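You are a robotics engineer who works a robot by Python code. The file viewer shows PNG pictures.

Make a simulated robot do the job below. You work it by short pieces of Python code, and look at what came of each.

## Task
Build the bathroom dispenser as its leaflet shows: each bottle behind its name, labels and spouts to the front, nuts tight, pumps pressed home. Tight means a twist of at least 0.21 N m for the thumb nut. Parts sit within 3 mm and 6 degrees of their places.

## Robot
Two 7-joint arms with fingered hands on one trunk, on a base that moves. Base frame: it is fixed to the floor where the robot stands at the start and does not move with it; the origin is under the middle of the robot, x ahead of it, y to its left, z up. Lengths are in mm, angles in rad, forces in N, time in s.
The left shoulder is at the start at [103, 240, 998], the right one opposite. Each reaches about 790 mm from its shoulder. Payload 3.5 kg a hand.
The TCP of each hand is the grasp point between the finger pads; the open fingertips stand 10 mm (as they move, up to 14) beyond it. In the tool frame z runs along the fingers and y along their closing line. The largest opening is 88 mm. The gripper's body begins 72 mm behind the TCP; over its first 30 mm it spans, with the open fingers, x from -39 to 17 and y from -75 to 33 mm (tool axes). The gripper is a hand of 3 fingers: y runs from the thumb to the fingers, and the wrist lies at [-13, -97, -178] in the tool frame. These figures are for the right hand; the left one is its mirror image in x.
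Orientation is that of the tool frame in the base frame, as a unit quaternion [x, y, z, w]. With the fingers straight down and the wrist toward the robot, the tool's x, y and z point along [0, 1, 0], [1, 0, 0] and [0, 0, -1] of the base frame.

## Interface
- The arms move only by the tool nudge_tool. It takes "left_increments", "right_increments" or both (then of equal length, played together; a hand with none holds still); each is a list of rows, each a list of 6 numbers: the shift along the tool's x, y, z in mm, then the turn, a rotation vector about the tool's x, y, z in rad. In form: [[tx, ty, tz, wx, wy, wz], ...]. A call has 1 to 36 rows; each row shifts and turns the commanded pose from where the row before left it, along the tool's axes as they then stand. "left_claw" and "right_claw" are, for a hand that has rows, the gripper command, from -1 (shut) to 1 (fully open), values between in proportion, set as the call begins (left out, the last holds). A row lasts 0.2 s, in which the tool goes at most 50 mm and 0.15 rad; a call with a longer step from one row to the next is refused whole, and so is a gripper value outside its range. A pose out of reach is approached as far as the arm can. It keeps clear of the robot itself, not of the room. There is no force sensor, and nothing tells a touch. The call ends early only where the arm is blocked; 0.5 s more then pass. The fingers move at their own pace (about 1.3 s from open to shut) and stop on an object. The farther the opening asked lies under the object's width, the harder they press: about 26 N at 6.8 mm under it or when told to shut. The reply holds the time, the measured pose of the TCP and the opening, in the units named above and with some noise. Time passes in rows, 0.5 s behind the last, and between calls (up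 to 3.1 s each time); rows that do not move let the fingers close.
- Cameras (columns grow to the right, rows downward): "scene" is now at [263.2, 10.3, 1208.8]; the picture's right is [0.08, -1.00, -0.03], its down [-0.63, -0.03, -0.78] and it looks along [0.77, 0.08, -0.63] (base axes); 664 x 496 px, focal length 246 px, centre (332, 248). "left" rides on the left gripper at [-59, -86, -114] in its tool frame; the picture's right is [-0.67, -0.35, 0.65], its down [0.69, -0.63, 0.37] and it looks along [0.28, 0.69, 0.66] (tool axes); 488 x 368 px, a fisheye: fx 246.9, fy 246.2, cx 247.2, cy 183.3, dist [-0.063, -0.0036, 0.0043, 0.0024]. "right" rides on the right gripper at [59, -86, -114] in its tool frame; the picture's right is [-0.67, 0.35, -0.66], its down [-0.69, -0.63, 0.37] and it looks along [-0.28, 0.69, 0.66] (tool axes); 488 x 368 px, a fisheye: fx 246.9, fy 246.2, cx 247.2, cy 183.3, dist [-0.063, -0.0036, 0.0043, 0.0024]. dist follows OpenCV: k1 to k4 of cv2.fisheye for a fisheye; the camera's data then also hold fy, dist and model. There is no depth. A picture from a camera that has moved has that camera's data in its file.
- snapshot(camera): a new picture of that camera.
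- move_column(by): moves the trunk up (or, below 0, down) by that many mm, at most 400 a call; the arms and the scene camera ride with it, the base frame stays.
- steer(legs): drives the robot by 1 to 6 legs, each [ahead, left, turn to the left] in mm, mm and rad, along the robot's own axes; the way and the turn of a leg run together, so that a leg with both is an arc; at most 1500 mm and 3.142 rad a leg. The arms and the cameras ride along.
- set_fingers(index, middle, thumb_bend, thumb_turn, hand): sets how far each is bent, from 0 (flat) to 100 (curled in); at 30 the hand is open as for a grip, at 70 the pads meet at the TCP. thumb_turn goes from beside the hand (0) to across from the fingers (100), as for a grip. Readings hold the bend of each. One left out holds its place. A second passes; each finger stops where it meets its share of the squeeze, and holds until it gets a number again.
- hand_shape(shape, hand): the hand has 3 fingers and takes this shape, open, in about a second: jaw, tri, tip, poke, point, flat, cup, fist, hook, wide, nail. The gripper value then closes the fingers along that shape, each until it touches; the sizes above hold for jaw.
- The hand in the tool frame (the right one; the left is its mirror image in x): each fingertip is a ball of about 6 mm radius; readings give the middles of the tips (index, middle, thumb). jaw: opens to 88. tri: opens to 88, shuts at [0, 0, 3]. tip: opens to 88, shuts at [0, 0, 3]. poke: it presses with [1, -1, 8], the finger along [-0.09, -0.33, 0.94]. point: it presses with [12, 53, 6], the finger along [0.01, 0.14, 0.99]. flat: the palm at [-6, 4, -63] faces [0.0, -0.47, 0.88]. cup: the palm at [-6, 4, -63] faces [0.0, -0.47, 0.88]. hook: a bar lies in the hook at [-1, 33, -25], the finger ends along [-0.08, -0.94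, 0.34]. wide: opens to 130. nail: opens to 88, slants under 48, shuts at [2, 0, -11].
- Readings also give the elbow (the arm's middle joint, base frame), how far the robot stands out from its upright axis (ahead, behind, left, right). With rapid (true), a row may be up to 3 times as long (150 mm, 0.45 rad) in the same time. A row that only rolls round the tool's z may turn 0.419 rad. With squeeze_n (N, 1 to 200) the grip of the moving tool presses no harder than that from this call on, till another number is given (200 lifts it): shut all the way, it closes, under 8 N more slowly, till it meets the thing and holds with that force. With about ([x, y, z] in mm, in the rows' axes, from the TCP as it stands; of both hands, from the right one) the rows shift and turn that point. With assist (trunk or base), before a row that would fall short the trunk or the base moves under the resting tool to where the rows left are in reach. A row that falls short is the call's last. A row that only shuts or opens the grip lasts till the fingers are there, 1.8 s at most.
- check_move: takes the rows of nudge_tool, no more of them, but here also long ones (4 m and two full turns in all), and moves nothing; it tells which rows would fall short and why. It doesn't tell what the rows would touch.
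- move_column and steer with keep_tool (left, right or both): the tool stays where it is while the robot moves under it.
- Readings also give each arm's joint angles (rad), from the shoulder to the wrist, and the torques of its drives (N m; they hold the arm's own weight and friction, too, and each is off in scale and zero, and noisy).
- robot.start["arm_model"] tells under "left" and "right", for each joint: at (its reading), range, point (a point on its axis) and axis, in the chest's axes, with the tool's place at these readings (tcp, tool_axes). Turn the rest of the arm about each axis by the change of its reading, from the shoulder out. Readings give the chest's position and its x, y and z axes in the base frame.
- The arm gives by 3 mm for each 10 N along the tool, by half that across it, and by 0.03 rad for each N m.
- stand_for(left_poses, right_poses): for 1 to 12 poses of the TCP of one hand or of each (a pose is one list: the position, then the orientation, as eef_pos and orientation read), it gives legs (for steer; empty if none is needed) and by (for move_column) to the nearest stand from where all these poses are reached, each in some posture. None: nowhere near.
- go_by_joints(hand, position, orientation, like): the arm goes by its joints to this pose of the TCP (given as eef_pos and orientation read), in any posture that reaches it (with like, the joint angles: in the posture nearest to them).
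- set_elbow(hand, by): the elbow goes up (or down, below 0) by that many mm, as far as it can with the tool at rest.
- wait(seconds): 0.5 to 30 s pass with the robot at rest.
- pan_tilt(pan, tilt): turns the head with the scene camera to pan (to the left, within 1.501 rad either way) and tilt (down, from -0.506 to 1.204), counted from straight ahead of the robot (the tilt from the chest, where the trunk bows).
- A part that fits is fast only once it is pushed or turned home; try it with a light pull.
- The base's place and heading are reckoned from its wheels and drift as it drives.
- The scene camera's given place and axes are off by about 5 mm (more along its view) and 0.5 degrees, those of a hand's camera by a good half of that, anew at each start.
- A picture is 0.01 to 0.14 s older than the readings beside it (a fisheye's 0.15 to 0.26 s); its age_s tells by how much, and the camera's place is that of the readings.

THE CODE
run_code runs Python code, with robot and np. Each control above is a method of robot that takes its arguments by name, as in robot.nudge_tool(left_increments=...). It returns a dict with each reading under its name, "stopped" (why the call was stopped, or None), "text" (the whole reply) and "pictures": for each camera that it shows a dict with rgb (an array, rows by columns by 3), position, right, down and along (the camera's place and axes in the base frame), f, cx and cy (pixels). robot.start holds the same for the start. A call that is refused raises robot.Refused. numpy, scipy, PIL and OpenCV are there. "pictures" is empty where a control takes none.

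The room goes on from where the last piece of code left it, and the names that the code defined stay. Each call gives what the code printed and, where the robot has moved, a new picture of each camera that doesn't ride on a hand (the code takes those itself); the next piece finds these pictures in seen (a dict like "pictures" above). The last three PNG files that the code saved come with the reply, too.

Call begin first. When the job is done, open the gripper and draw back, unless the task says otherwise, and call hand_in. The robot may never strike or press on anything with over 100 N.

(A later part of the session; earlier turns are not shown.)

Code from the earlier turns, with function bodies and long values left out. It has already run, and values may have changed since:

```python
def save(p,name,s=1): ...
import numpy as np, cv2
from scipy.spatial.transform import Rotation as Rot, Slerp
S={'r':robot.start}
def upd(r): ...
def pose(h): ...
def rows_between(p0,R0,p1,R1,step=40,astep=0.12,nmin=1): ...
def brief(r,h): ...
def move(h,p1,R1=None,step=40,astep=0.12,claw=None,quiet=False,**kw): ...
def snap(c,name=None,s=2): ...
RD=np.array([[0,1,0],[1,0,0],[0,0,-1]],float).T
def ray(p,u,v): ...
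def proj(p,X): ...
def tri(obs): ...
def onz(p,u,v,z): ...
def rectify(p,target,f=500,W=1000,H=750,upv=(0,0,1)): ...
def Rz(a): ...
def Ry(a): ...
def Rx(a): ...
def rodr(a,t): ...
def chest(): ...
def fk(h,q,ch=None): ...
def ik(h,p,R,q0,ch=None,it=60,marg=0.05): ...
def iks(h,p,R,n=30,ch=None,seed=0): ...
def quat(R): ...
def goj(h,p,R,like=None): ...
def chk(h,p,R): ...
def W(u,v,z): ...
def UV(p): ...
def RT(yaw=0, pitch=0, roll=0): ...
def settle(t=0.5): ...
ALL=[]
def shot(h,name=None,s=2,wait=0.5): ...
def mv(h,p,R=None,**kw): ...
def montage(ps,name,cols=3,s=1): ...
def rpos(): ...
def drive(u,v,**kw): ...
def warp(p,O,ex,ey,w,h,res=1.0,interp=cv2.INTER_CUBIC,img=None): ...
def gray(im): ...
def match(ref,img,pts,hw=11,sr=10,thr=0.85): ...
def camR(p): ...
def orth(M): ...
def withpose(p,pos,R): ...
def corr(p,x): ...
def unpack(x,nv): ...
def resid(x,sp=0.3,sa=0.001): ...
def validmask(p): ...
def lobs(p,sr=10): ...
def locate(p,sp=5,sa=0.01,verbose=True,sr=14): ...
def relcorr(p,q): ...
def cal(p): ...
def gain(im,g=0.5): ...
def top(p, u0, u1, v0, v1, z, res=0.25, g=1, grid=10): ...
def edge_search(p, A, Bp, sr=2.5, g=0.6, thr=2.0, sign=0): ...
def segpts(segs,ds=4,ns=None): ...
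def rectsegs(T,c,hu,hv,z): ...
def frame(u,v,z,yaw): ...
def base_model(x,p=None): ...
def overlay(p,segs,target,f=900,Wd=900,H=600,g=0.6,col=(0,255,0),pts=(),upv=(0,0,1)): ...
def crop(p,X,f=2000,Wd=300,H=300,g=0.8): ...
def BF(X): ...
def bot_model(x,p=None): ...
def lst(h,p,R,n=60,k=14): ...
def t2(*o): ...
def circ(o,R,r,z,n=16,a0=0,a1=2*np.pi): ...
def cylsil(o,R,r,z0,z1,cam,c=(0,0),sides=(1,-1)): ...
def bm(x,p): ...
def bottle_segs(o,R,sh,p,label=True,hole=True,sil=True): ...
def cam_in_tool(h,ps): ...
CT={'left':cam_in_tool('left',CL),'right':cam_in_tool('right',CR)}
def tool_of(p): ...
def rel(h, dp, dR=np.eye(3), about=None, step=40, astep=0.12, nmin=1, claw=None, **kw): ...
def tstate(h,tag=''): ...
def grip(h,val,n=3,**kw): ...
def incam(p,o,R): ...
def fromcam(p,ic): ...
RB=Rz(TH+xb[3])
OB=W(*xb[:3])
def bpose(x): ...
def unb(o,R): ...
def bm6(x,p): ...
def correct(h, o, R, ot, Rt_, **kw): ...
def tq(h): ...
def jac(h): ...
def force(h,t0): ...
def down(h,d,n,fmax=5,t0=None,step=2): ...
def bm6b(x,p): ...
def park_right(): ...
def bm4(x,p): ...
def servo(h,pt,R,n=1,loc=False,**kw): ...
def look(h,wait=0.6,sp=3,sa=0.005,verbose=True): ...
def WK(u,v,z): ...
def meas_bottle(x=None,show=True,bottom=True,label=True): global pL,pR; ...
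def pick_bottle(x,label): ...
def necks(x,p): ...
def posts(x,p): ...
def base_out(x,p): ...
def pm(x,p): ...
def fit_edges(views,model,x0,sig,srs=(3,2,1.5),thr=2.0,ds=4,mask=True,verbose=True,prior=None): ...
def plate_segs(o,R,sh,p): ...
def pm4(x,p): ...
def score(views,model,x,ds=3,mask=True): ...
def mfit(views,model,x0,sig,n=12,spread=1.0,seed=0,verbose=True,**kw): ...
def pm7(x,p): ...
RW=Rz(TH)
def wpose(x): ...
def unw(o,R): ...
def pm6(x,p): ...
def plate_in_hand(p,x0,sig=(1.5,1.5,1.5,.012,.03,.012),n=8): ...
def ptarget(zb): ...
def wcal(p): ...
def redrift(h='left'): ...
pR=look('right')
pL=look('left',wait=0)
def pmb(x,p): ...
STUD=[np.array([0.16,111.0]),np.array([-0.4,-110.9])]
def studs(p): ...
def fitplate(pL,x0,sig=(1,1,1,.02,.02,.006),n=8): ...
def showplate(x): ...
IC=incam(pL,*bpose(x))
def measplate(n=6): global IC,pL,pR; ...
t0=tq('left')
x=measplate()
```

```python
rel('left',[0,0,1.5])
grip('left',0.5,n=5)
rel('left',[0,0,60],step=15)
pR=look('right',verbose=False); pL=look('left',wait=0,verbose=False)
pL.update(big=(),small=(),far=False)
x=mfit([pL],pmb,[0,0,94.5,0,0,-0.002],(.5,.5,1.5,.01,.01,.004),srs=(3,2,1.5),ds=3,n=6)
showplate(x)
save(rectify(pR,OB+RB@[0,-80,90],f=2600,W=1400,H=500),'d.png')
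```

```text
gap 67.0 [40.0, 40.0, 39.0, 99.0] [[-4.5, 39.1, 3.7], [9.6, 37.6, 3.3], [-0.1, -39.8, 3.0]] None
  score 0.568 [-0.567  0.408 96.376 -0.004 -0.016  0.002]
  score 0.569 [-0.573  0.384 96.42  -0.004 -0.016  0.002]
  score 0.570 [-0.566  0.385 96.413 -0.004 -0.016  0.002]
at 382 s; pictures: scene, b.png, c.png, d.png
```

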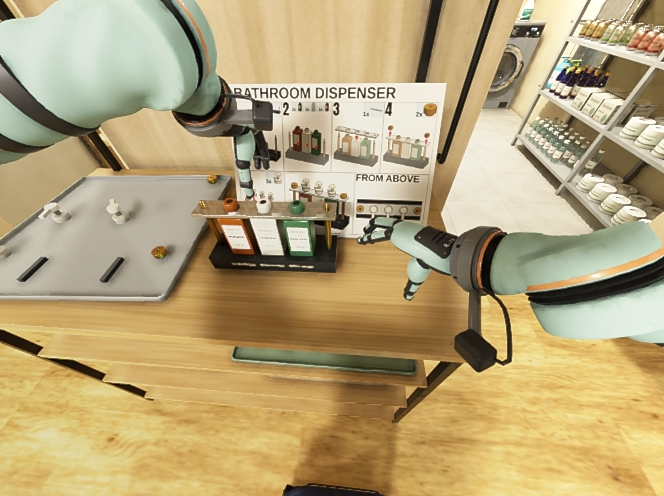

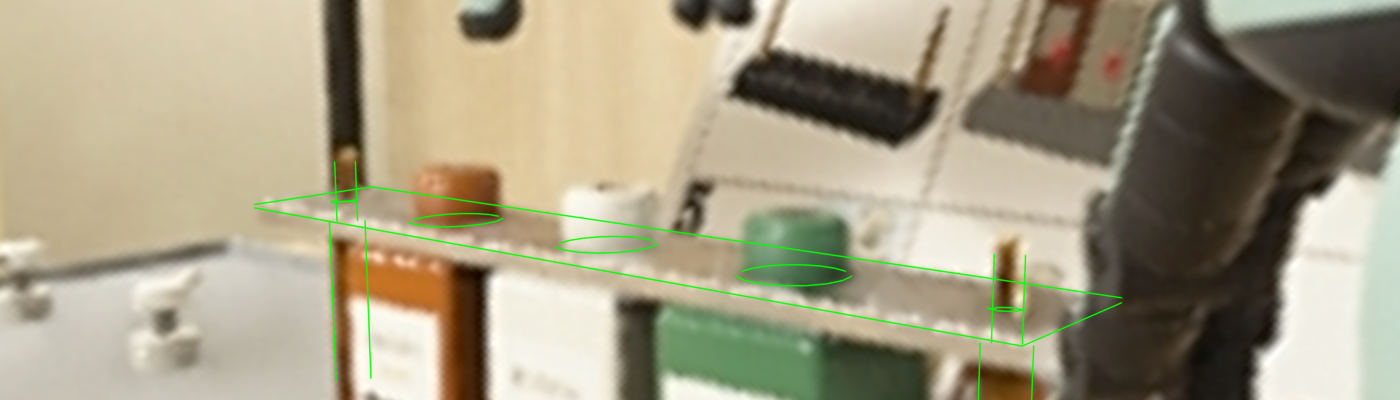

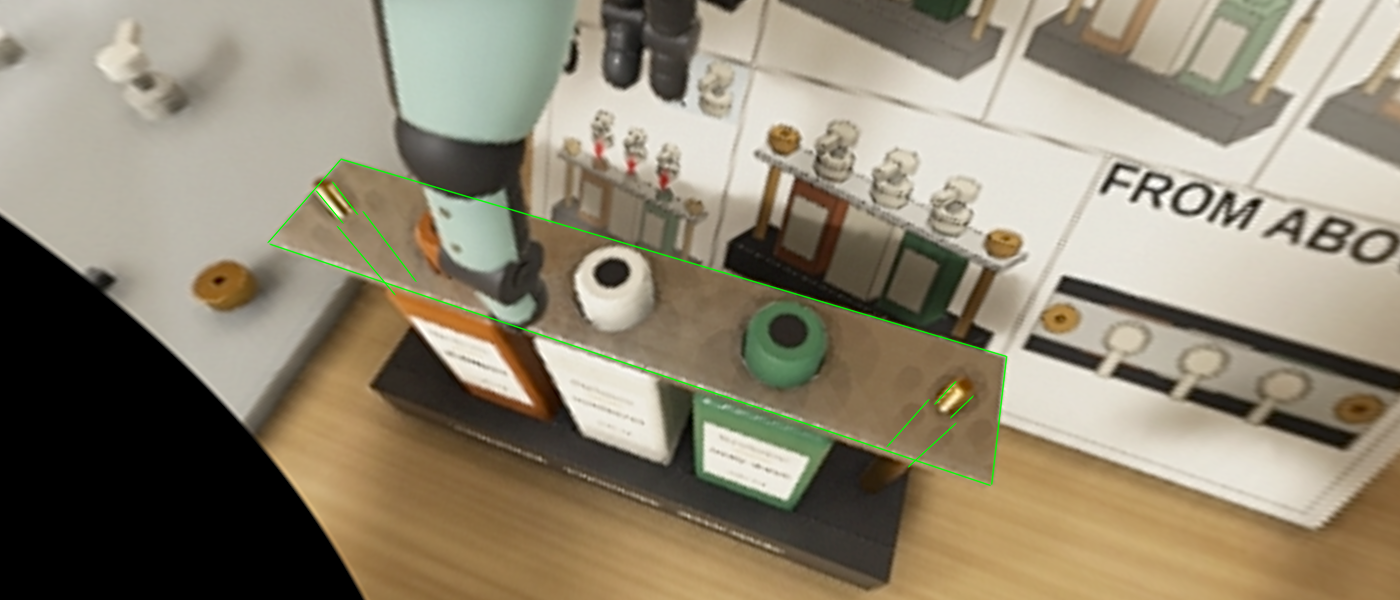

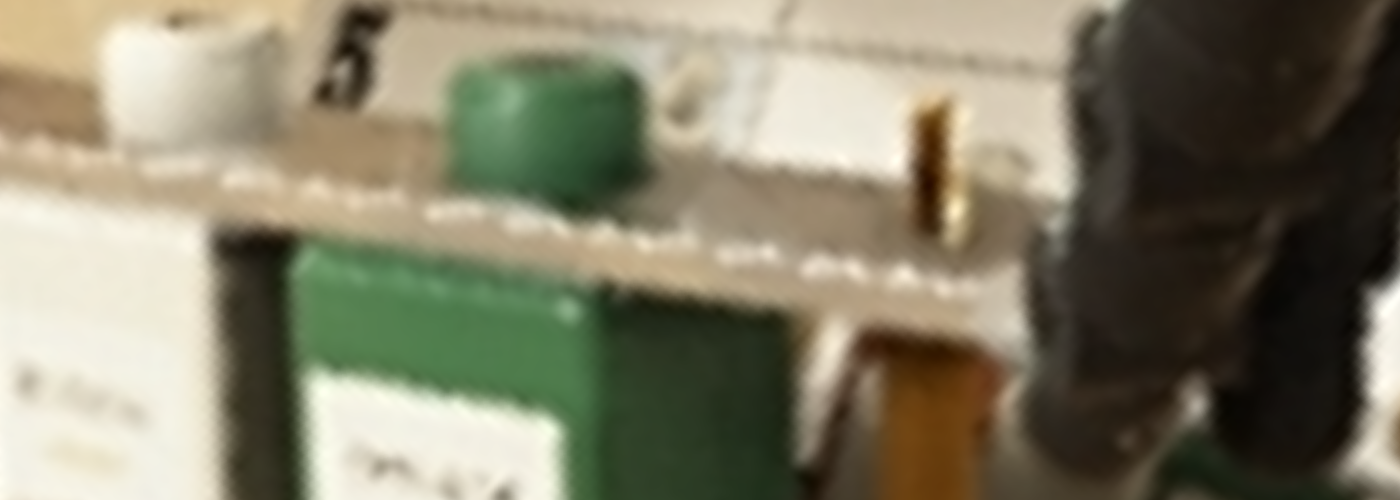

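```python
rel('right',W(-10,-20,20))
mv('right',WK(520,-440,1020),RT(0.6,0.1),quiet=True); print(S['r']['right_joint angles'])
mv('left',WK(620,-150,1020),RT(0),claw=1)
drive(60,-150)
VU=[]
for p_,R_ in [(W(630,130,900),RT(-0.3)),(W(620,70,870),RT(0))]:
    mv('left',p_,R_,quiet=True); VU.append(cal(shot('left',wait=1.0))); print(UV(pose('left')[0]),VU[-1]['q'])
VUc=[crop(p,W(622,68,815),1500,600,500) for p in VU]; montage(VUc,'m.png',2)
```

```text
[1.796, 1.225, -0.728, 2.22, 2.014, -1.719, 1.389]
left t 385.8 pos [ 639.7  -22.3 1022.5] q [0.636, 0.772, -0.002, 0.001] gap 82.1 stopped None
robot [  57.26  -155.294    0.002] None
[630.18  130.744 901.2  ] [ 1.408  1.588 -0.871  1.986  1.782 -1.267  0.908]
[620.817  70.73  869.6  ] [ 1.51   1.403 -0.998  2.133  1.567 -1.571  1.625]
at 393 s; pictures: scene, m.png
```

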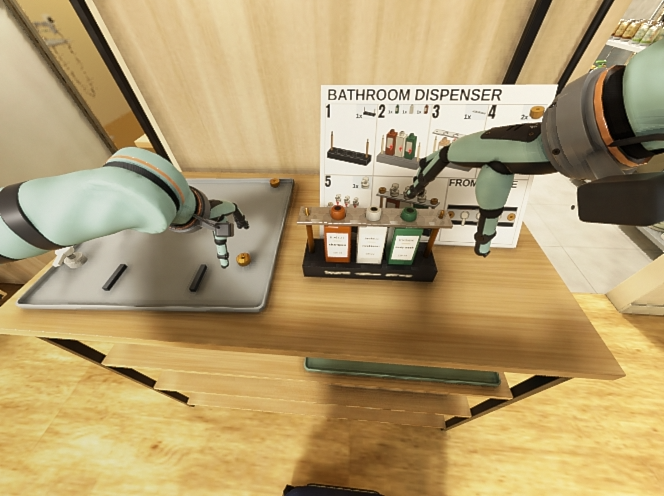

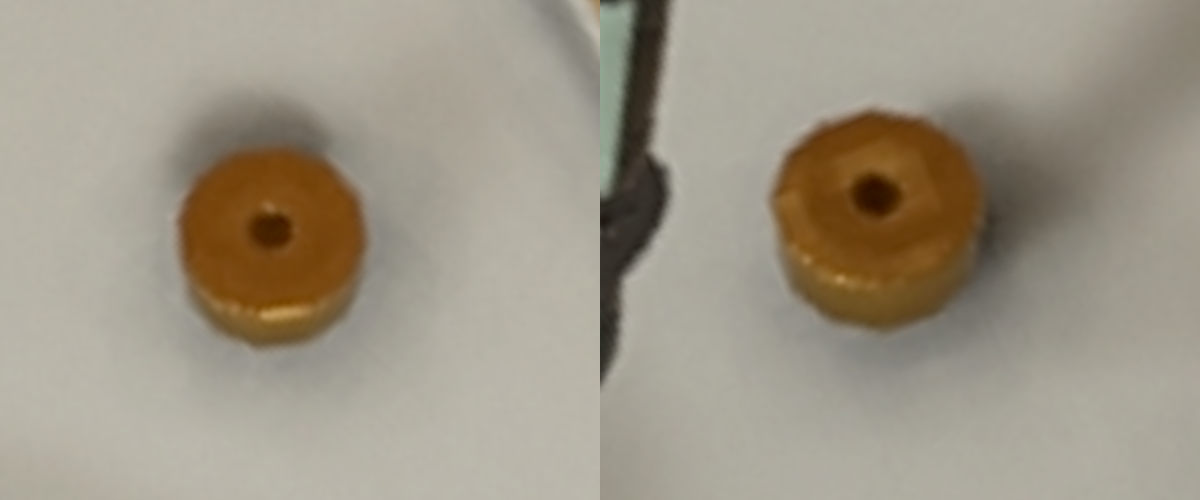

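```python
def nut_segs(o,R,sh,p):
    # o: centre of the top face
    r,h,rh=sh; cam=np.array(p['position']); d=R.T@(cam-o); a=np.arctan2(d[1],d[0]); s=[]
    if p.get('ntop',True): s+=circ(o,R,r,-0.4,10,a+np.pi/2+p.get('nt0',0.1),a+3*np.pi/2-p.get('nt1',0.1))
    if p.get('nbot',True): s+=circ(o,R,r,-h+0.4,10,a-np.pi/2+p.get('nb0',0.2),a+np.pi/2-p.get('nb1',0.2))
    s+=cylsil(o,R,r,-h+1,-1,cam,sides=p.get('nsides',(1,-1)))
    if p.get('nhole',True): s+=circ(o,R,rh,0,8)
    return s
def nm(x,p): return nut_segs(W(*x[:3]),RW,x[3:],p)
c=t2(*[(v,2*a+0.5,2*b+0.5) for v,(a,b) in zip(VUc,[(271,229),(876-600,194)])])
for p in VU:
    c0=UV(onz(p,*proj(p,W(*c))[0],819.5))
    xx=mfit([p],nm,[c0[0],c0[1],819.5,13.5,15,3],[1.5,1.5,.1,1,2,.5],n=4,ds=2,srs=(2.5,1.5))
xu=mfit(VU,nm,[c[0],c[1],c[2],13.5,15,3],[1.5,1.5,2,1,2,.5],n=4,ds=2,srs=(2.5,1.5))
montage([overlay(p,nm(xu,p),W(*xu[:3]),f=1500,Wd=600,H=500,g=0.8) for p in VU],'m.png',2)
```

```text
[622.673  72.235 823.809] [0.276 0.276]
  score 0.151 [624.725  71.567 819.5    13.817  13.274   3.078]
  score 0.151 [624.729  71.571 819.5    13.816  13.277   3.08 ]
  score 0.151 [624.725  71.567 819.5    13.817  13.273   3.077]
  score 0.201 [625.596  73.761 819.501  13.936  12.806   3.313]
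  score 0.201 [625.594  73.753 819.501  13.94   12.794   3.316]
  score 0.201 [625.595  73.753 819.501  13.94   12.793   3.317]
  score 0.261 [622.854  72.122 823.909  13.539  12.789   3.232]
  score 0.261 [622.859  72.119 823.892  13.541  12.795   3.234]
  score 0.261 [622.857  72.119 823.895  13.541  12.795   3.234]
at 393 s; pictures: m.png
```

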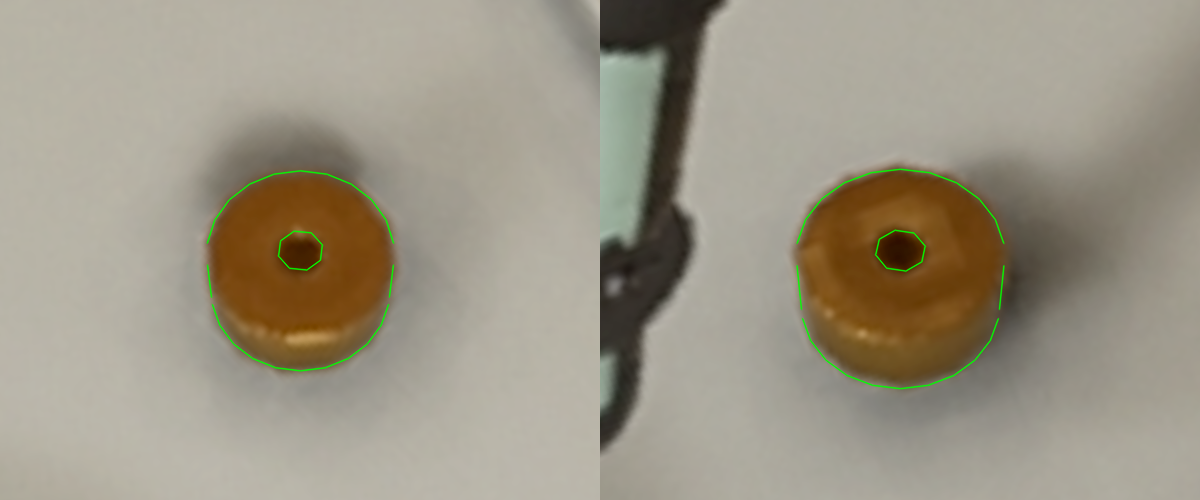

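```python
NSH=np.array([13.9,13.5,3.2])
def nm3(x,p): return nut_segs(W(*x[:3]),RW,NSH,p)
def tips(p): 
    tp,tR=tool_of(p); return [tp]+[tp+tR@np.array(t) for t in S['r'][p['cam']+'_fingertips']]
tp,tR=tool_of(VU[1])
rel('left',W(625.8,72.5,840)-tp,RT(0)@tR.T,step=10,claw=0.15)
p=cal(shot('left')); tp,tR=tool_of(p)
x=mfit([p],nm3,[625.8,73.8,818.5],[2,2,1],n=6,ds=2,srs=(2.5,1.5)); print(UV(tp))
rel('left',W(x[0],x[1]-1.5,x[2]+4)-tp,RT(0)@tR.T,step=6)
p=cal(shot('left')); tp,tR=tool_of(p)
x=mfit([p],nm3,x,[2,2,1],n=6,ds=2,srs=(2.5,1.5)); print(UV(tp))
save(overlay(p,nm3(x,p),W(*x[:3]),f=1100,Wd=900,H=700,g=0.8,pts=tips(p)),'a.png')
```

```text
score 0.338 [626.285  73.89  819.076]
  score 0.338 [626.291  73.9   819.066]
  score 0.339 [626.285  73.89  819.063]
[625.035  72.114 838.566]
  score 0.387 [626.692  74.608 818.781]
  score 0.388 [626.68   74.592 818.796]
  score 0.388 [626.682  74.593 818.795]
[627.091  71.931 822.39 ]
at 396 s; pictures: scene, a.png
```

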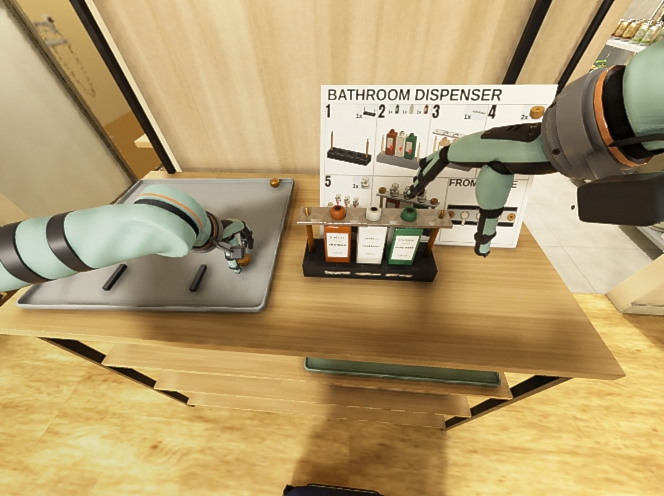

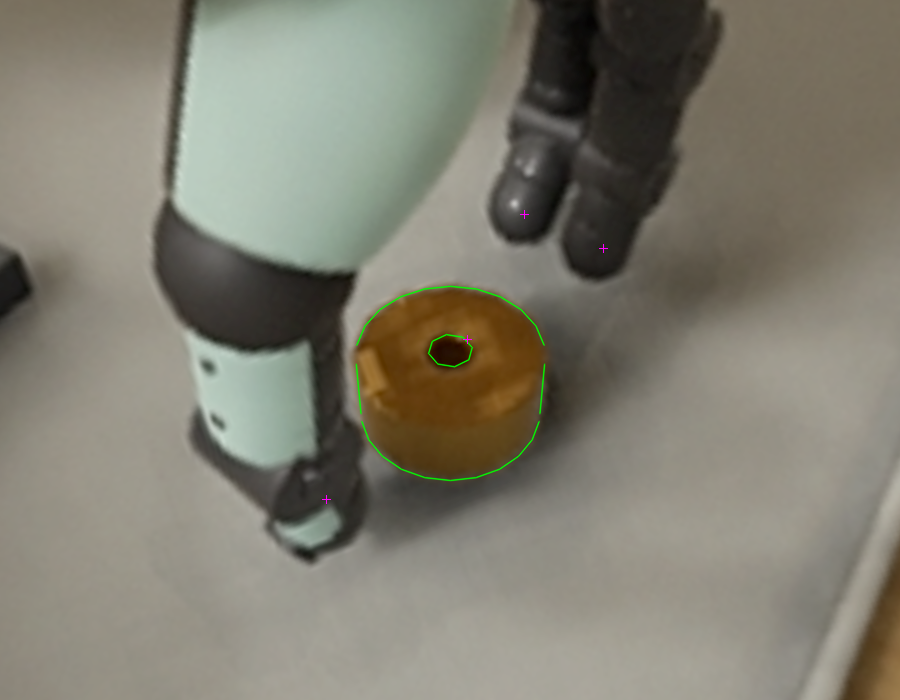

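```python
t0=tq('left')
rel('left',W(x[0],x[1]-1.5,x[2]-2)-tp,RT(0)@tR.T,step=2); print(force('left',t0))
grip('left',-1,n=6,squeeze_n=18); print(force('left',t0))
p0=cal(shot('left'))
rel('left',[0,0,30],step=8)
p=cal(shot('left')); tp,tR=tool_of(p)
def nm5(x,p): return nut_segs(W(*x[:3]),RW@Rot.from_rotvec([x[3],x[4],0]).as_matrix(),NSH,p)
for q in (p0,p):
    q.update(nsides=(1,),nb0=0.9); tp,tR=tool_of(q)
    x=mfit([q],nm5,np.r_[UV(tp+tR@[1.5,0,-2]),0,0],[1.5,1.5,1,.03,.03],n=6,ds=2,srs=(2.5,1.5)); print('in tool',tR.T@(W(*x[:3])-tp))
    q['ov']=overlay(q,nm5(x,q),W(*x[:3]),f=1400,Wd=700,H=600,g=0.8,pts=tips(q))
montage([p0['ov'],p['ov']],'m.png',2)
```

```text
[-0.001 -0.116  0.224]
gap 17.8 [62.0, 63.0, 59.0, 100.0] [[-4.4, 13.4, 4.4], [8.8, 13.5, 2.9], [-0.5, -18.6, 3.0]] None
[ 0.246 -0.432 -0.593]
  score 0.469 [624.647  75.389 821.048  -0.011  -0.005]
  score 0.471 [624.728  75.111 820.88    0.011  -0.007]
  score 0.471 [624.607  75.157 821.007   0.003  -0.009]
in tool [ 2.414 -0.463 -2.051]
  score 0.372 [624.943  74.611 850.657   0.004  -0.002]
  score 0.373 [624.962  74.597 850.641   0.007  -0.   ]
  score 0.377 [624.981  74.594 850.59    0.006  -0.002]
in tool [ 2.585 -0.858 -2.029]
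at 402 s; pictures: scene, m.png
```

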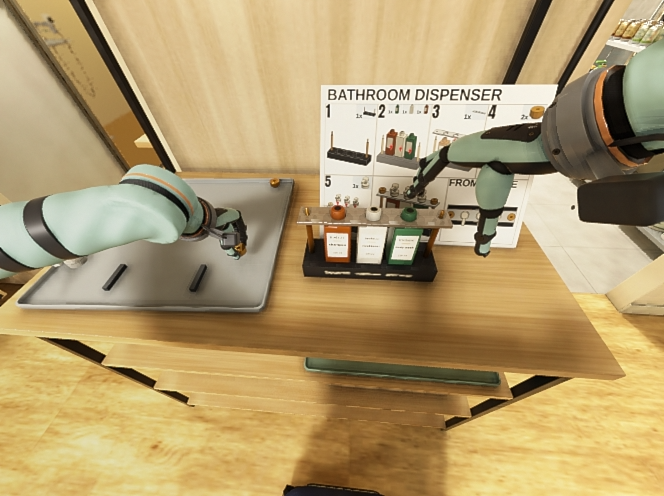

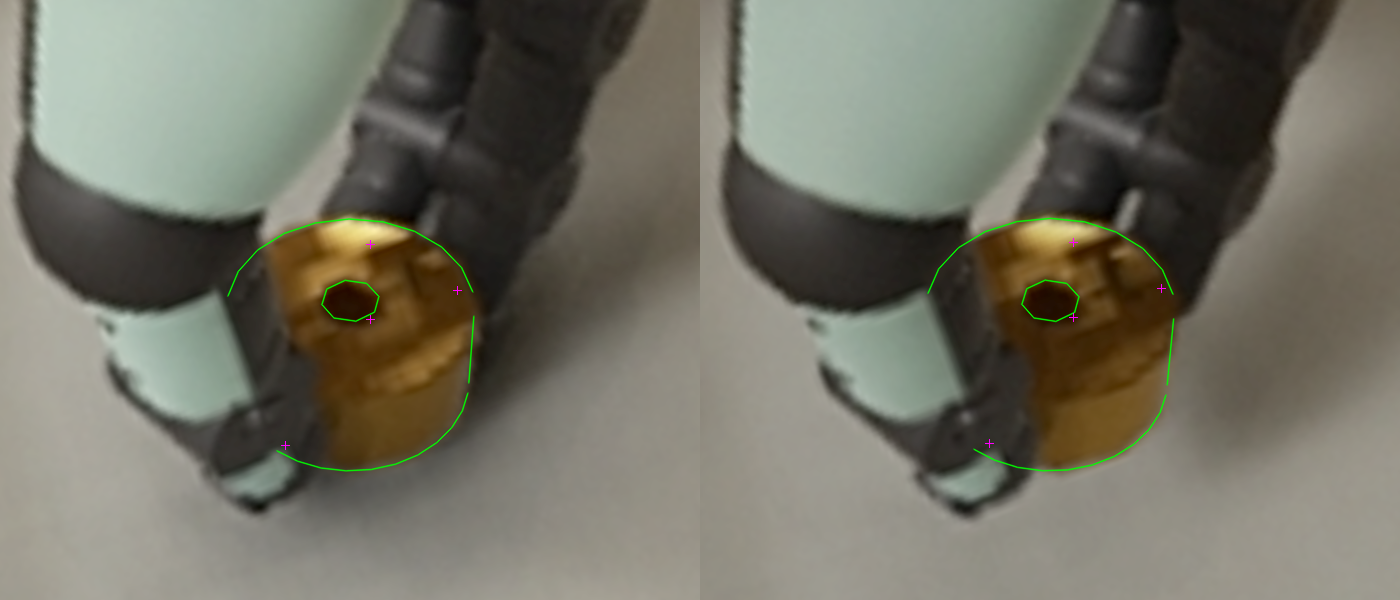

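```python
IC=incam(p,W(*x[:3]),RW)
mv('left',W(620,60,1000),step=25)
drive(60,-270)
SL=UV(OB+RB@np.r_[STUD[0],0]); SR=UV(OB+RB@np.r_[STUD[1],0]); print(SL,SR)
mv('left',WK(SL[0],SL[1],1000),RT(0))
p=redrift()
def ntarget(k,zt): return OB+RB@np.r_[STUD[k],zt]
o,R=fromcam(p,IC); rel('left',ntarget(0,140)-o,step=15)
for ang in (1.3,-2.2):
    n=int(abs(ang)/0.1); t=robot.check_move(left_increments=[[0,0,0,0,0,-np.sign(ang)*0.1]]*n)['text']; print(ang,t.split('\n')[0])
print(S['r']['text'])
```

```text
left t 404.0 pos [ 597.1  175.5 1000.8] q [0.637, 0.771, 0.001, 0.002] gap 16.5 stopped None
robot [  59.884 -268.145    0.   ] None
[631.555 -72.98  836.677] [ 634.401 -294.862  836.677]
left t 407.0 pos [636.1  54.2 998.9] q [0.637, 0.771, 0.0, 0.001] gap 16.5 stopped None
loc left 118 n 125 med px 0.05 dpos(uv) [ 3.137  2.844 -1.103] drot(uv) mrad [0.231 2.012 1.562]
drift [-2.565 -2.796 -0.216] 0.004946080207439626
1.3 every row is in reach
-2.2 left hand would fall short: row 20, 21, 22 (row 20: joint 5 at its end (1 is at the shoulder); short by 1.0 mm and 0.105 rad; another posture of the arm reaches the last pose; with assist the robot looks for a place from which the rows are in reach)
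time_s: 408.4
left_eef_pos: [638.3, 48.8, 975.6]
left_orientation: [0.637, 0.771, 0.001, 0.0]
left_finger_gap: 16.2
left_shape: jaw
left_bend: [63.0, 64.0, 59.0, 100.0]
left_fingertips: [[-4.2, 13.1, 2.8], [10.3, 12.9, 3.2], [-0.1, -17.5, 3.2]]
left_joint angles: [1.803, 1.318, -0.981, 1.977, 1.876, -1.826, 1.656]
left_joint torques: [11.68, 3.6, 4.61, -1.51, -0.27, 0.06, -0.08]
left_elbow: [351.8, 249.0, 1081.3]
right_eef_pos: [595.9, -255.6, 1018.4]
right_orientation: [0.377, 0.925, 0.048, 0.019]
right_finger_gap: 87.8
right_shape: jaw
right_bend: [30.0, 30.0, 30.0, 97.0]
right_fingertips: [[5.3, 49.2, 1.9], [-8.6, 49.3, 3.3], [0.4, -49.4, 1.3]]
right_joint angles: [1.798, 1.223, -0.728, 2.217, 2.014, -1.719, 1.389]
right_joint torques: [10.22, 3.89, 4.99, -1.67, -0.19, 0.15, 0.11]
right_elbow: [533.7, -613.4, 1081.6]
left joints allow a turn about the tool's z of: [1.745, -1.571]
trunk travel left (down, up): [-102.0, 353.0]
robot x, y, heading: [109.7, -251.9, 0.191]
stands out: [622.0, 254.0, 515.0, 503.0]
chest position: [178.8, -239.3, 1011.2]
chest axes: [[0.9291, 0.1773, -0.3246], [-0.1875, 0.9823, -0.0002], [0.3188, 0.0611, 0.9458]]
head pan, tilt: [0.098, 0.499]
at 408 s; pictures: scene
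```

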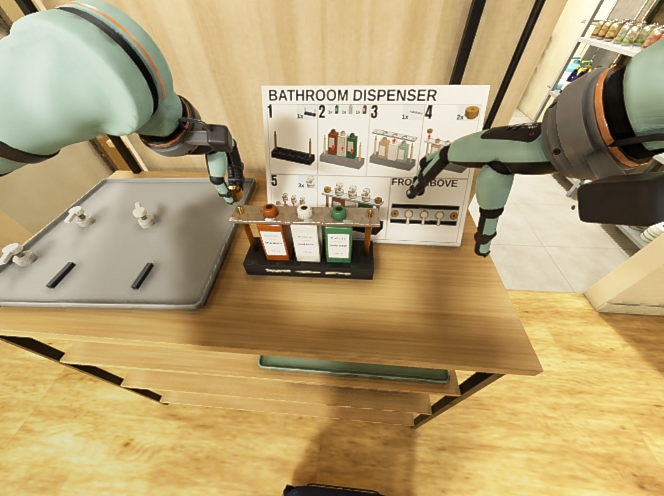

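```python
def simcam(h,tp,tR):
    t,Rc=CT[h]; return withpose(ALL[18] if h=='right' else ALL[7],tp+tR@t,tR@Rc)
tgt=ntarget(0,115)
for pp,RR in [(W(545,-190,890),RT(0.5,0.3)),(W(545,-200,900),RT(0.6,0.35)),(W(550,-220,900),RT(0.7,0.35))]:
    c=simcam('right',pp,RR); print(proj(c,tgt),np.linalg.norm(c['position']-tgt),UV(c['position']),chk('right',pp,RR),ik('right',pp,RR,S['r']['right_joint angles'])[0])
```

```text
every row is in reach
[[265.518  70.838]] 252.0462274765707 [ 411.767 -194.225  974.479] True [ 1.768  0.616 -1.173  2.148  1.21  -1.798  1.955]
every row is in reach
[[257.612  83.621]] 267.55431774433714 [ 409.492 -219.805  978.428] True [ 1.674  0.671 -1.082  2.207  1.138 -1.706  1.777]
every row is in reach
[[256.071  80.191]] 281.38676830924044 [ 417.147 -253.235  978.428] True [ 1.558  0.742 -0.971  2.232  1.138 -1.577  1.537]
at 408 s; pictures: scene
```

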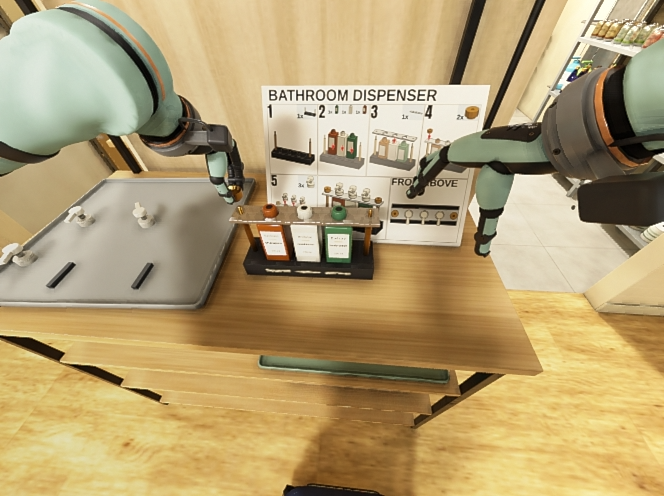

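```python
mv('right',WK(510,-330,940),RT(0.6,0.3),claw=-0.7)
mv('right',WK(540,-200,905),RT(0.6,0.35))
def spin(h,ang,about,dz=0,rate=0.15,**kw):
    # turn about the tool's z through the point 'about' (tool axes); ang>0: clockwise from above
    n=max(1,int(np.ceil(abs(ang)/rate)))
    r=upd(robot.nudge_tool(**{h+'_increments':[[0,0,dz/n,0,0,ang/n]]*n},about=[float(a) for a in about],**kw))
    if r['stopped'] or 'out of reach' in r['text']: print('SPIN',r['stopped'],[l for l in r['text'].split('\n') if 'out of reach' in l])
    return r
NA=np.array([2.5,-0.8,0.0])
ims=[];WL=[]
spin('left',-1.0,NA)
for i in range(5):
    pR=look('right',verbose=False); pL=look('left',wait=0,verbose=True)
    o,R=fromcam(pL,IC); print('yaw %.2f'%(1.0-0.6*i),'nut',RB.T@(o-ntarget(0,0)),Rot.from_matrix(R@Rz(-Rot.from_matrix(R).as_euler('zyx')[0])).as_rotvec(),S['r']['left_joint angles'])
    pR.update(nhole=False)
    ims.append(overlay(pR,nut_segs(o,R,NSH,pR)+studs(pR),ntarget(0,120),f=2000,Wd=460,H=520,g=0.7)); WL.append((pL,pR))
    if i<4: spin('left',0.6,NA)
montage(ims,'m.png',3); save(pR,'a.png',1.5)
```

```text
right t 409.5 pos [ 565.3 -221.2  941.2] q [0.376, 0.915, 0.137, 0.056] gap 25.1 stopped None
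right t 411.1 pos [568.1 -91.5 906.8] q [0.374, 0.911, 0.161, 0.067] gap 12.1 stopped None
loc left 120 n 35 med px 0.09 dpos(uv) [-1.034  1.735  0.982] drot(uv) mrad [-1.111  0.495  0.985]
yaw 1.00 nut [  0.255   1.416 140.332] [-0.009  0.001 -0.   ] [2.32, 1.089, -1.641, 1.768, 2.313, -2.278, 2.889]
loc left 122 n 70 med px 0.09 dpos(uv) [-0.846  0.195 -0.586] drot(uv) mrad [1.688 0.173 1.775]
yaw 0.40 nut [ -0.437   0.223 140.223] [-0.002  0.008 -0.   ] [2.059, 1.257, -1.292, 1.948, 1.972, -2.018, 2.192]
loc left 124 n 119 med px 0.04 dpos(uv) [-0.89   0.564  0.995] drot(uv) mrad [-1.157  0.075 -0.408]
yaw -0.20 nut [ -0.455  -0.448 140.668] [-0.002  0.007 -0.   ] [1.817, 1.368, -1.019, 1.96, 1.887, -1.632, 1.363]
loc left 126 n 178 med px 0.03 dpos(uv) [-0.772  0.826  0.227] drot(uv) mrad [-0.343  0.251 -2.427]
yaw -0.80 nut [ -1.136  -0.832 140.841] [0.002 0.001 0.   ] [1.648, 1.363, -0.838, 1.812, 2.152, -1.478, 0.522]
loc left 128 n 92 med px 0.06 dpos(uv) [-1.647 -1.193  1.721] drot(uv) mrad [-0.854  0.413 -2.05 ]
yaw -1.40 nut [ -1.242  -1.038 141.008] [0.003 0.003 0.   ] [1.623, 1.225, -0.763, 1.543, 2.559, -1.761, -0.08]
at 421 s; pictures: scene, m.png, a.png
```

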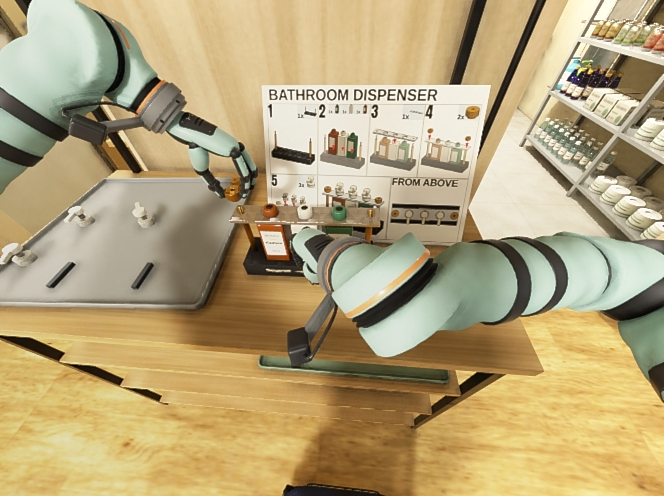

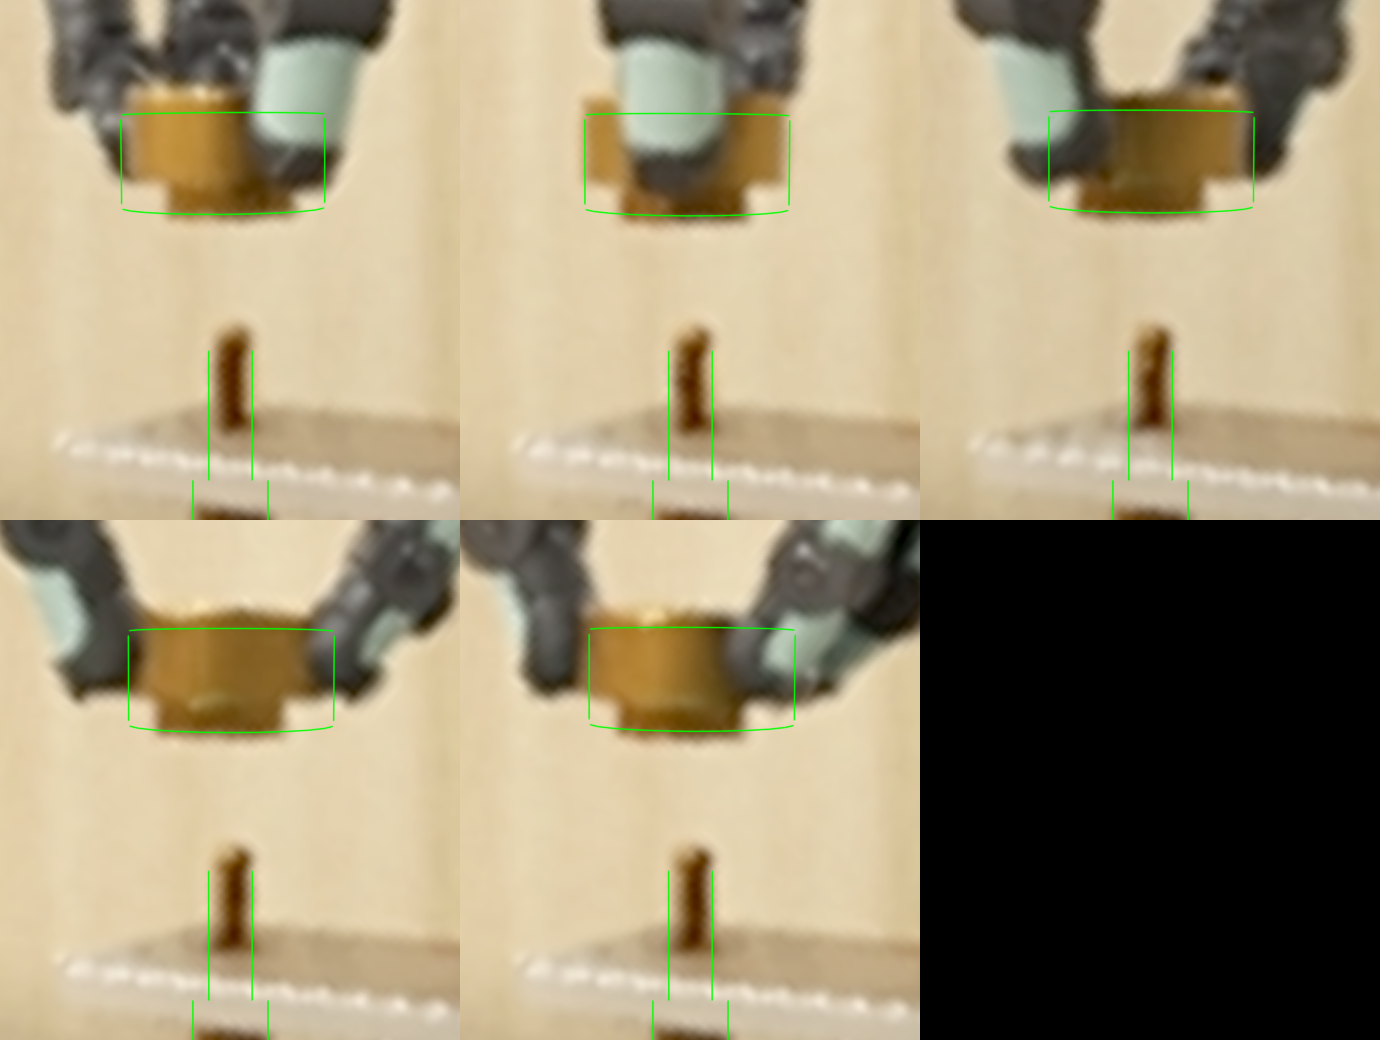

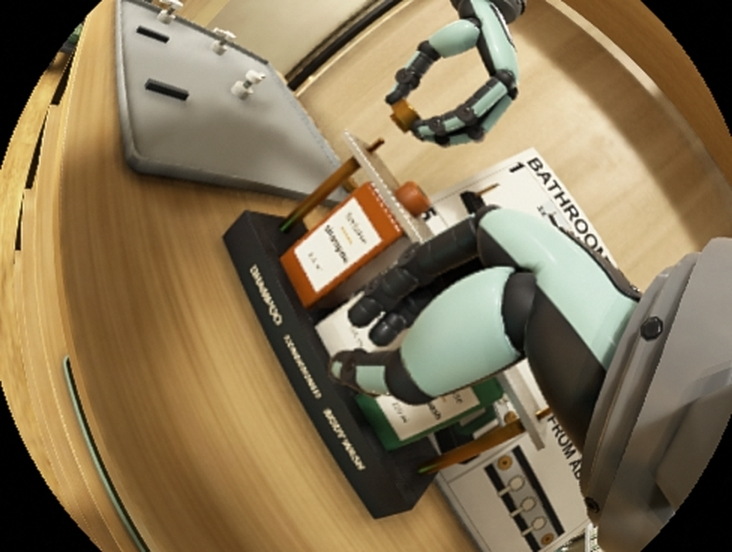

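```python
def nut2_segs(o,R,sh,p):
    r,h,rh,rb,H=sh; cam=np.array(p['position']); d=R.T@(cam-o); a=np.arctan2(d[1],d[0]); s=[]
    if p['cam']=='right' and p.get('side',True) or p.get('side'):
        s+=cylsil(o,R,rb,-H+0.7,-h-1.2,cam)+circ(o,R,rb,-H,4,a-1.0,a+1.0)+circ(o,R,r,0,3,a+np.pi-0.5,a+np.pi+0.5)
        if p.get('disc'): s+=cylsil(o,R,r,-h+1,-1,cam)
    else:
        s+=circ(o,R,r,-0.3,8,a+np.pi/2+0.1,a+3*np.pi/2-p.get('nt1',0.8))+circ(o,R,r,-h+0.3,6,a-p.get('nb0',0.1),a+np.pi/2-0.2)+cylsil(o,R,r,-h+1,-1,cam,sides=(1,))+circ(o,R,rh,0,8)
    return s
for pL_,pR_ in WL: pL_['ref']=pL_; pR_['ref']=pL_; pR_['mask']=np.ones((368,488))
WL[1][1]['disc']=True
for pL_,_ in WL: pL_['mask']=np.ones((368,488))
def nih(x,p):
    tp,tR=tool_of(p['ref']); return nut2_segs(tp+tR@x[:3],tR@RD.T,x[3:],p)
xh=mfit([q for pr_ in WL for q in pr_],nih,[1.3,-2.6,-4.3,13.7,12,3.1,8.7,17],[1.5,1.5,1.5,.5,1,.3,.7,1],n=3,ds=1.5,srs=(2,1.5))
montage([overlay(q,nih(xh,q),tool_of(q['ref'])[0],f=2400 if q['cam']=='right' else 1400,Wd=460,H=400,g=0.7) for q in [w[1] for w in WL]+[WL[2][0]]],'m.png',3)
for pL_,pR_ in WL:
    tp,tR=tool_of(pL_); print(RB.T@(tp+tR@xh[:3]-ntarget(0,0)))
```

```text
score 0.476 [ 2.961 -2.835 -3.994 13.811 11.672  2.964  8.568 16.14 ]
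  score 0.477 [ 2.965 -2.844 -4.012 13.789 11.856  2.993  8.579 16.153]
  score 0.480 [ 2.948 -2.787 -3.951 13.885 11.586  2.971  8.572 16.099]
[ -1.139  -0.022 142.308]
[ -2.399  -0.184 142.198]
[ -2.305   0.33  142.639]
[ -2.229   0.863 142.802]
[ -1.185   0.974 142.975]
at 421 s; pictures: m.png
```

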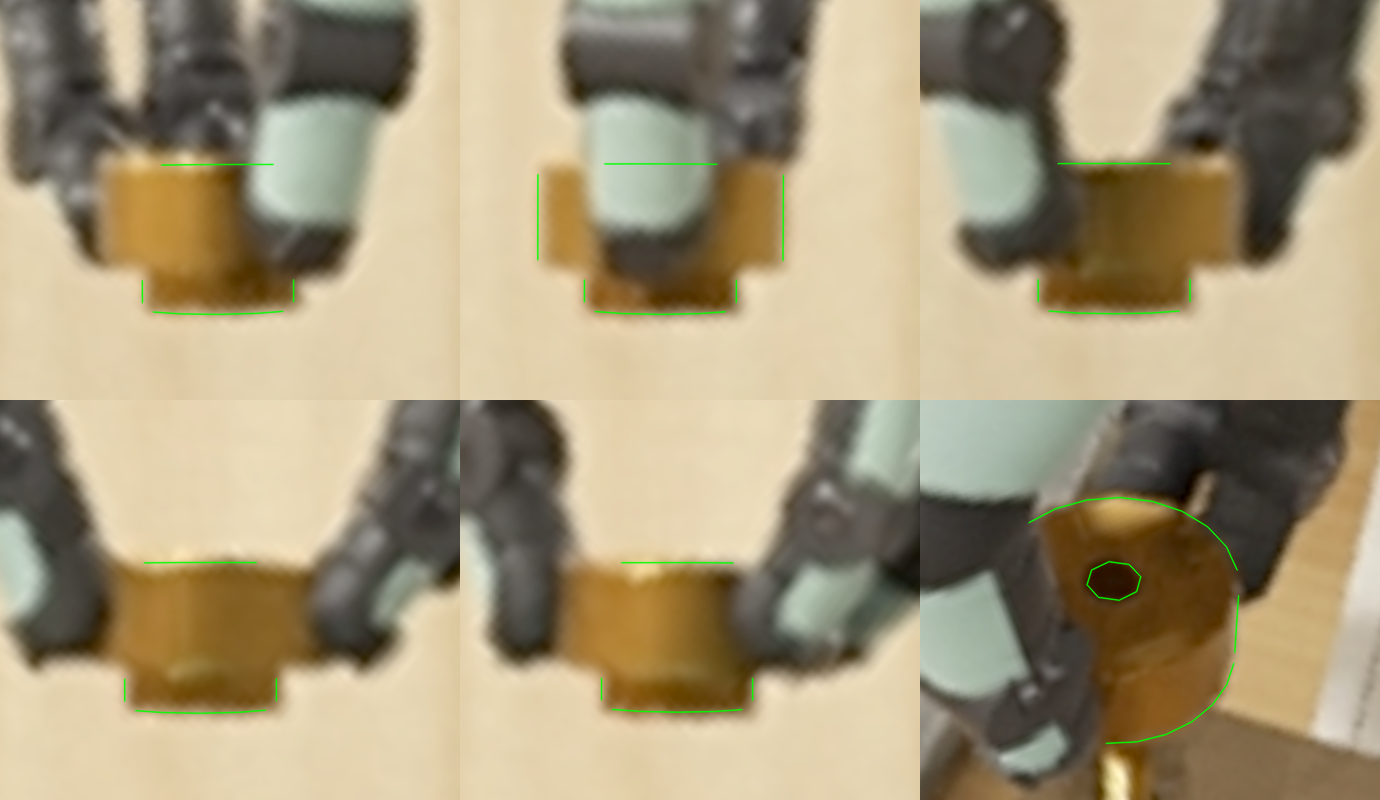

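```python
NA=np.array([2.5,-1.7,0.0]); NH=xh[:3].copy(); NS2=np.array([13.8,11.8,3.0,8.6,16.3])
spin('left',-1.8,NA)
def nutpos(k,show=True,fit=True,name='m.png'):
    global pR,pL
    pR=look('right',verbose=False); pL=look('left',wait=0,verbose=False); tp,tR=tool_of(pL)
    o=tp+tR@NH; print('nut by left cam',RB.T@(o-ntarget(k,0)),'tilt',UV(tR[:,2])[:2])
    if show: montage([overlay(q,nut2_segs(o,tR@RD.T,NS2,q)+studs(q),ntarget(k,112),f=f_,Wd=600,H=560,g=0.7) for q,f_ in [(pR,2600),(pL,1300)]],name,2)
    return o,tR
o,tR=nutpos(0,show=False)
def level(tR): 
    z=tR[:,2]; ax=np.cross(z,[0,0,-1.]); return Rot.from_rotvec(ax).as_matrix()
rel('left',ntarget(0,131)-o,level(tR),step=4)
o,tR=nutpos(0)
```

```text
nut by left cam [ -1.813  -0.225 142.026] tilt [-0.006  0.002]
nut by left cam [ -0.692  -0.246 131.942] tilt [0.001 0.002]
at 426 s; pictures: scene, m.png
```

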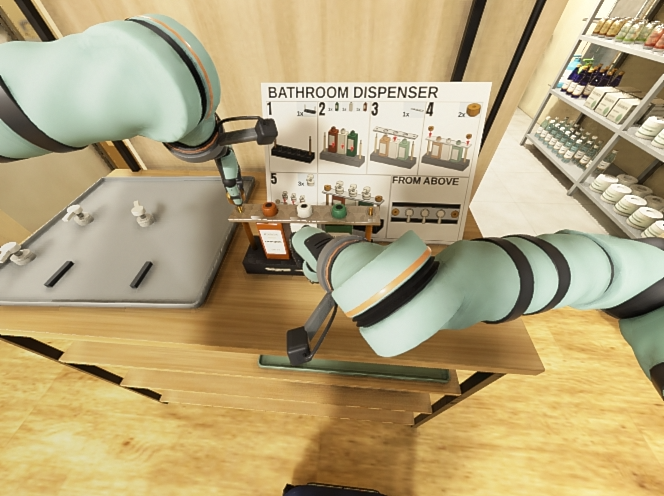

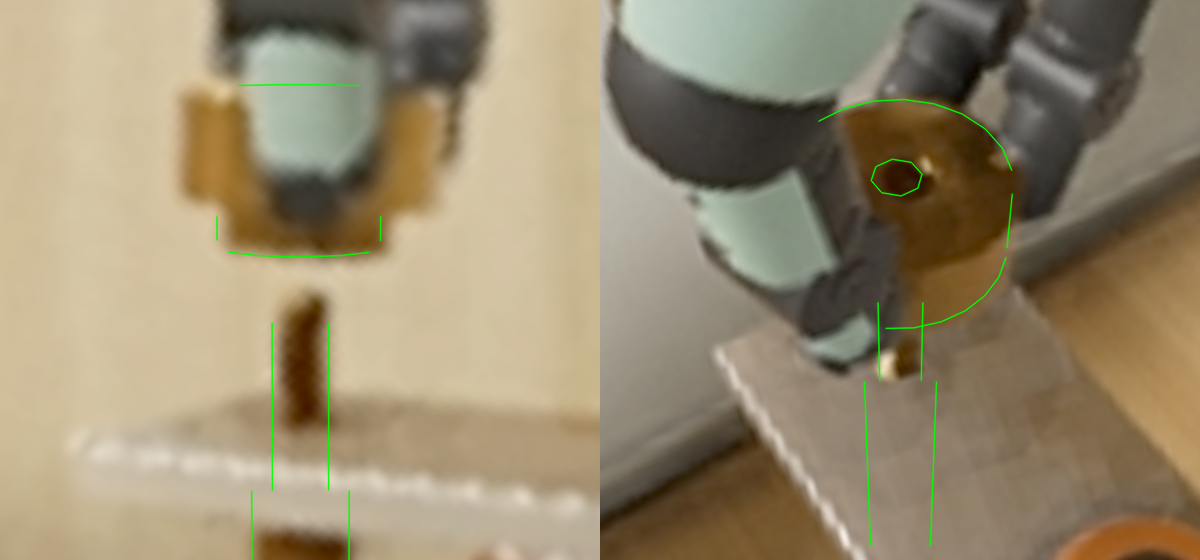

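```python
def nutfit(k,show=True,disc=True):
    global pR,pL,NH
    pR=look('right',verbose=False); pL=look('left',wait=0,verbose=False); tp,tR=tool_of(pL)
    for q in (pL,pR): q['mask']=np.ones((368,488))
    pR['disc']=disc
    def m(x,p): return nut2_segs(tp+tR@x[:3],tR@Rot.from_rotvec([x[3],x[4],0]).as_matrix()@RD.T,NS2,p)
    x=mfit([pL,pR],m,np.r_[NH,0,0],[1,1,1,.02,.04],n=4,ds=1.5,srs=(2,1.5),verbose=False); NH=x[:3].copy()
    o=tp+tR@NH; Rn=tR@Rot.from_rotvec([x[3],x[4],0]).as_matrix()
    print('in hand',x,'top',RB.T@(o-ntarget(k,0)),'bottom',RB.T@(o+Rn[:,2]*16.3-ntarget(k,0)))
    if show: montage([overlay(q,m(x,q)+studs(q),ntarget(k,112),f=f_,Wd=600,H=560,g=0.7) for q,f_ in [(pR,2600),(pL,1300)]],'m.png',2)
    return o,Rn
o,Rn=nutfit(0)
```

```text
in hand [ 2.497 -2.795 -4.056 -0.007  0.035] top [ -0.397  -0.66  132.038] bottom [ -0.507  -0.056 115.749]
at 427 s; pictures: scene, m.png
```

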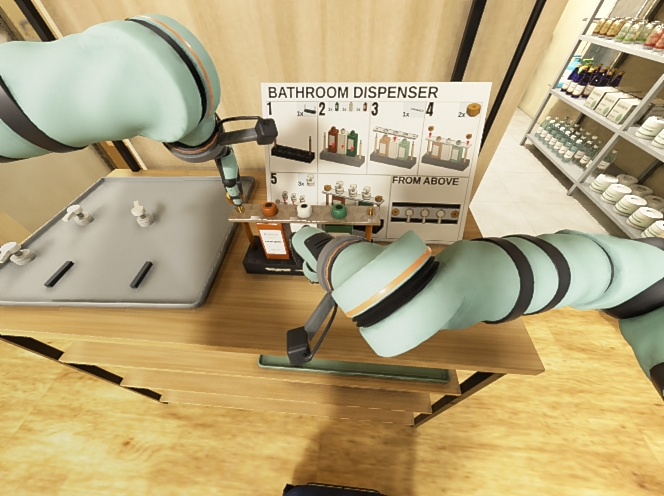

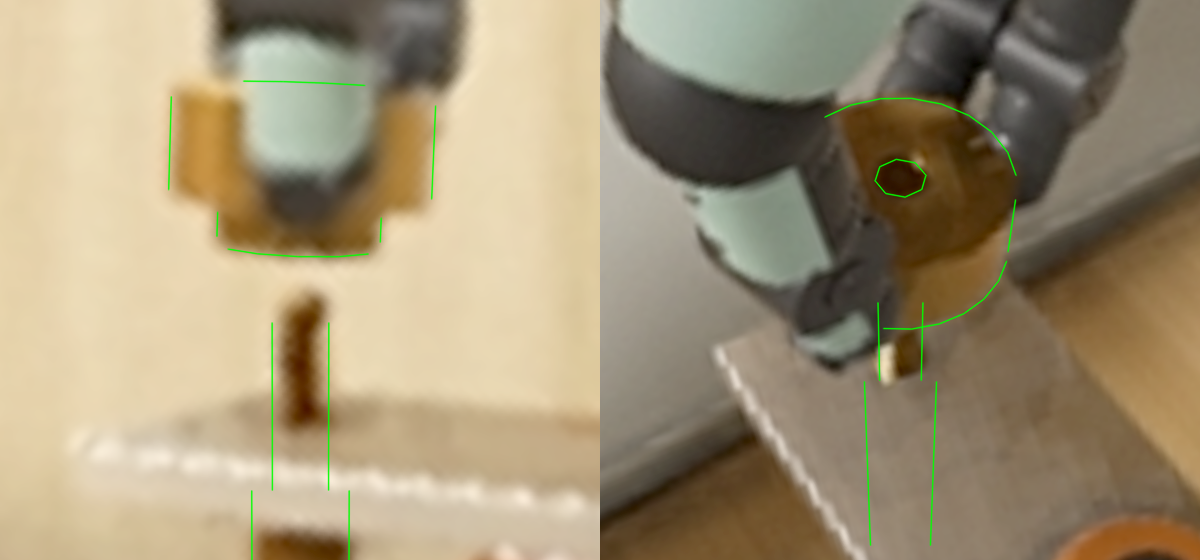

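```python
rel('left',W(0.5,0.2,-2.0)); settle(0.5)
t0=tq('left')
ok=down('left',1.0,14,fmax=2.5,t0=t0,step=0.5)
o,Rn=nutfit(0)
```

```text
cmd 1.0 pos [640.425 -72.803 961.1  ] lag 1.4 F [ 0.5 -0.  -0.1] gap 15.9
cmd 2.0 pos [639.123 -71.634 960.   ] lag 1.3 F [ 0.2 -0.   0. ] gap 16.0
cmd 3.0 pos [639.279 -71.359 959.9  ] lag 2.2 F [-0.6 -0.8  1.8] gap 16.1
cmd 4.0 pos [638.81  -71.676 959.5  ] lag 2.8 F [0.9 0.4 3.9] gap 16.4
in hand [ 3.046 -2.572 -4.551 -0.011  0.033] top [  0.448   0.239 127.676] bottom [  0.432   0.835 111.386]
at 431 s; pictures: scene, m.png
```

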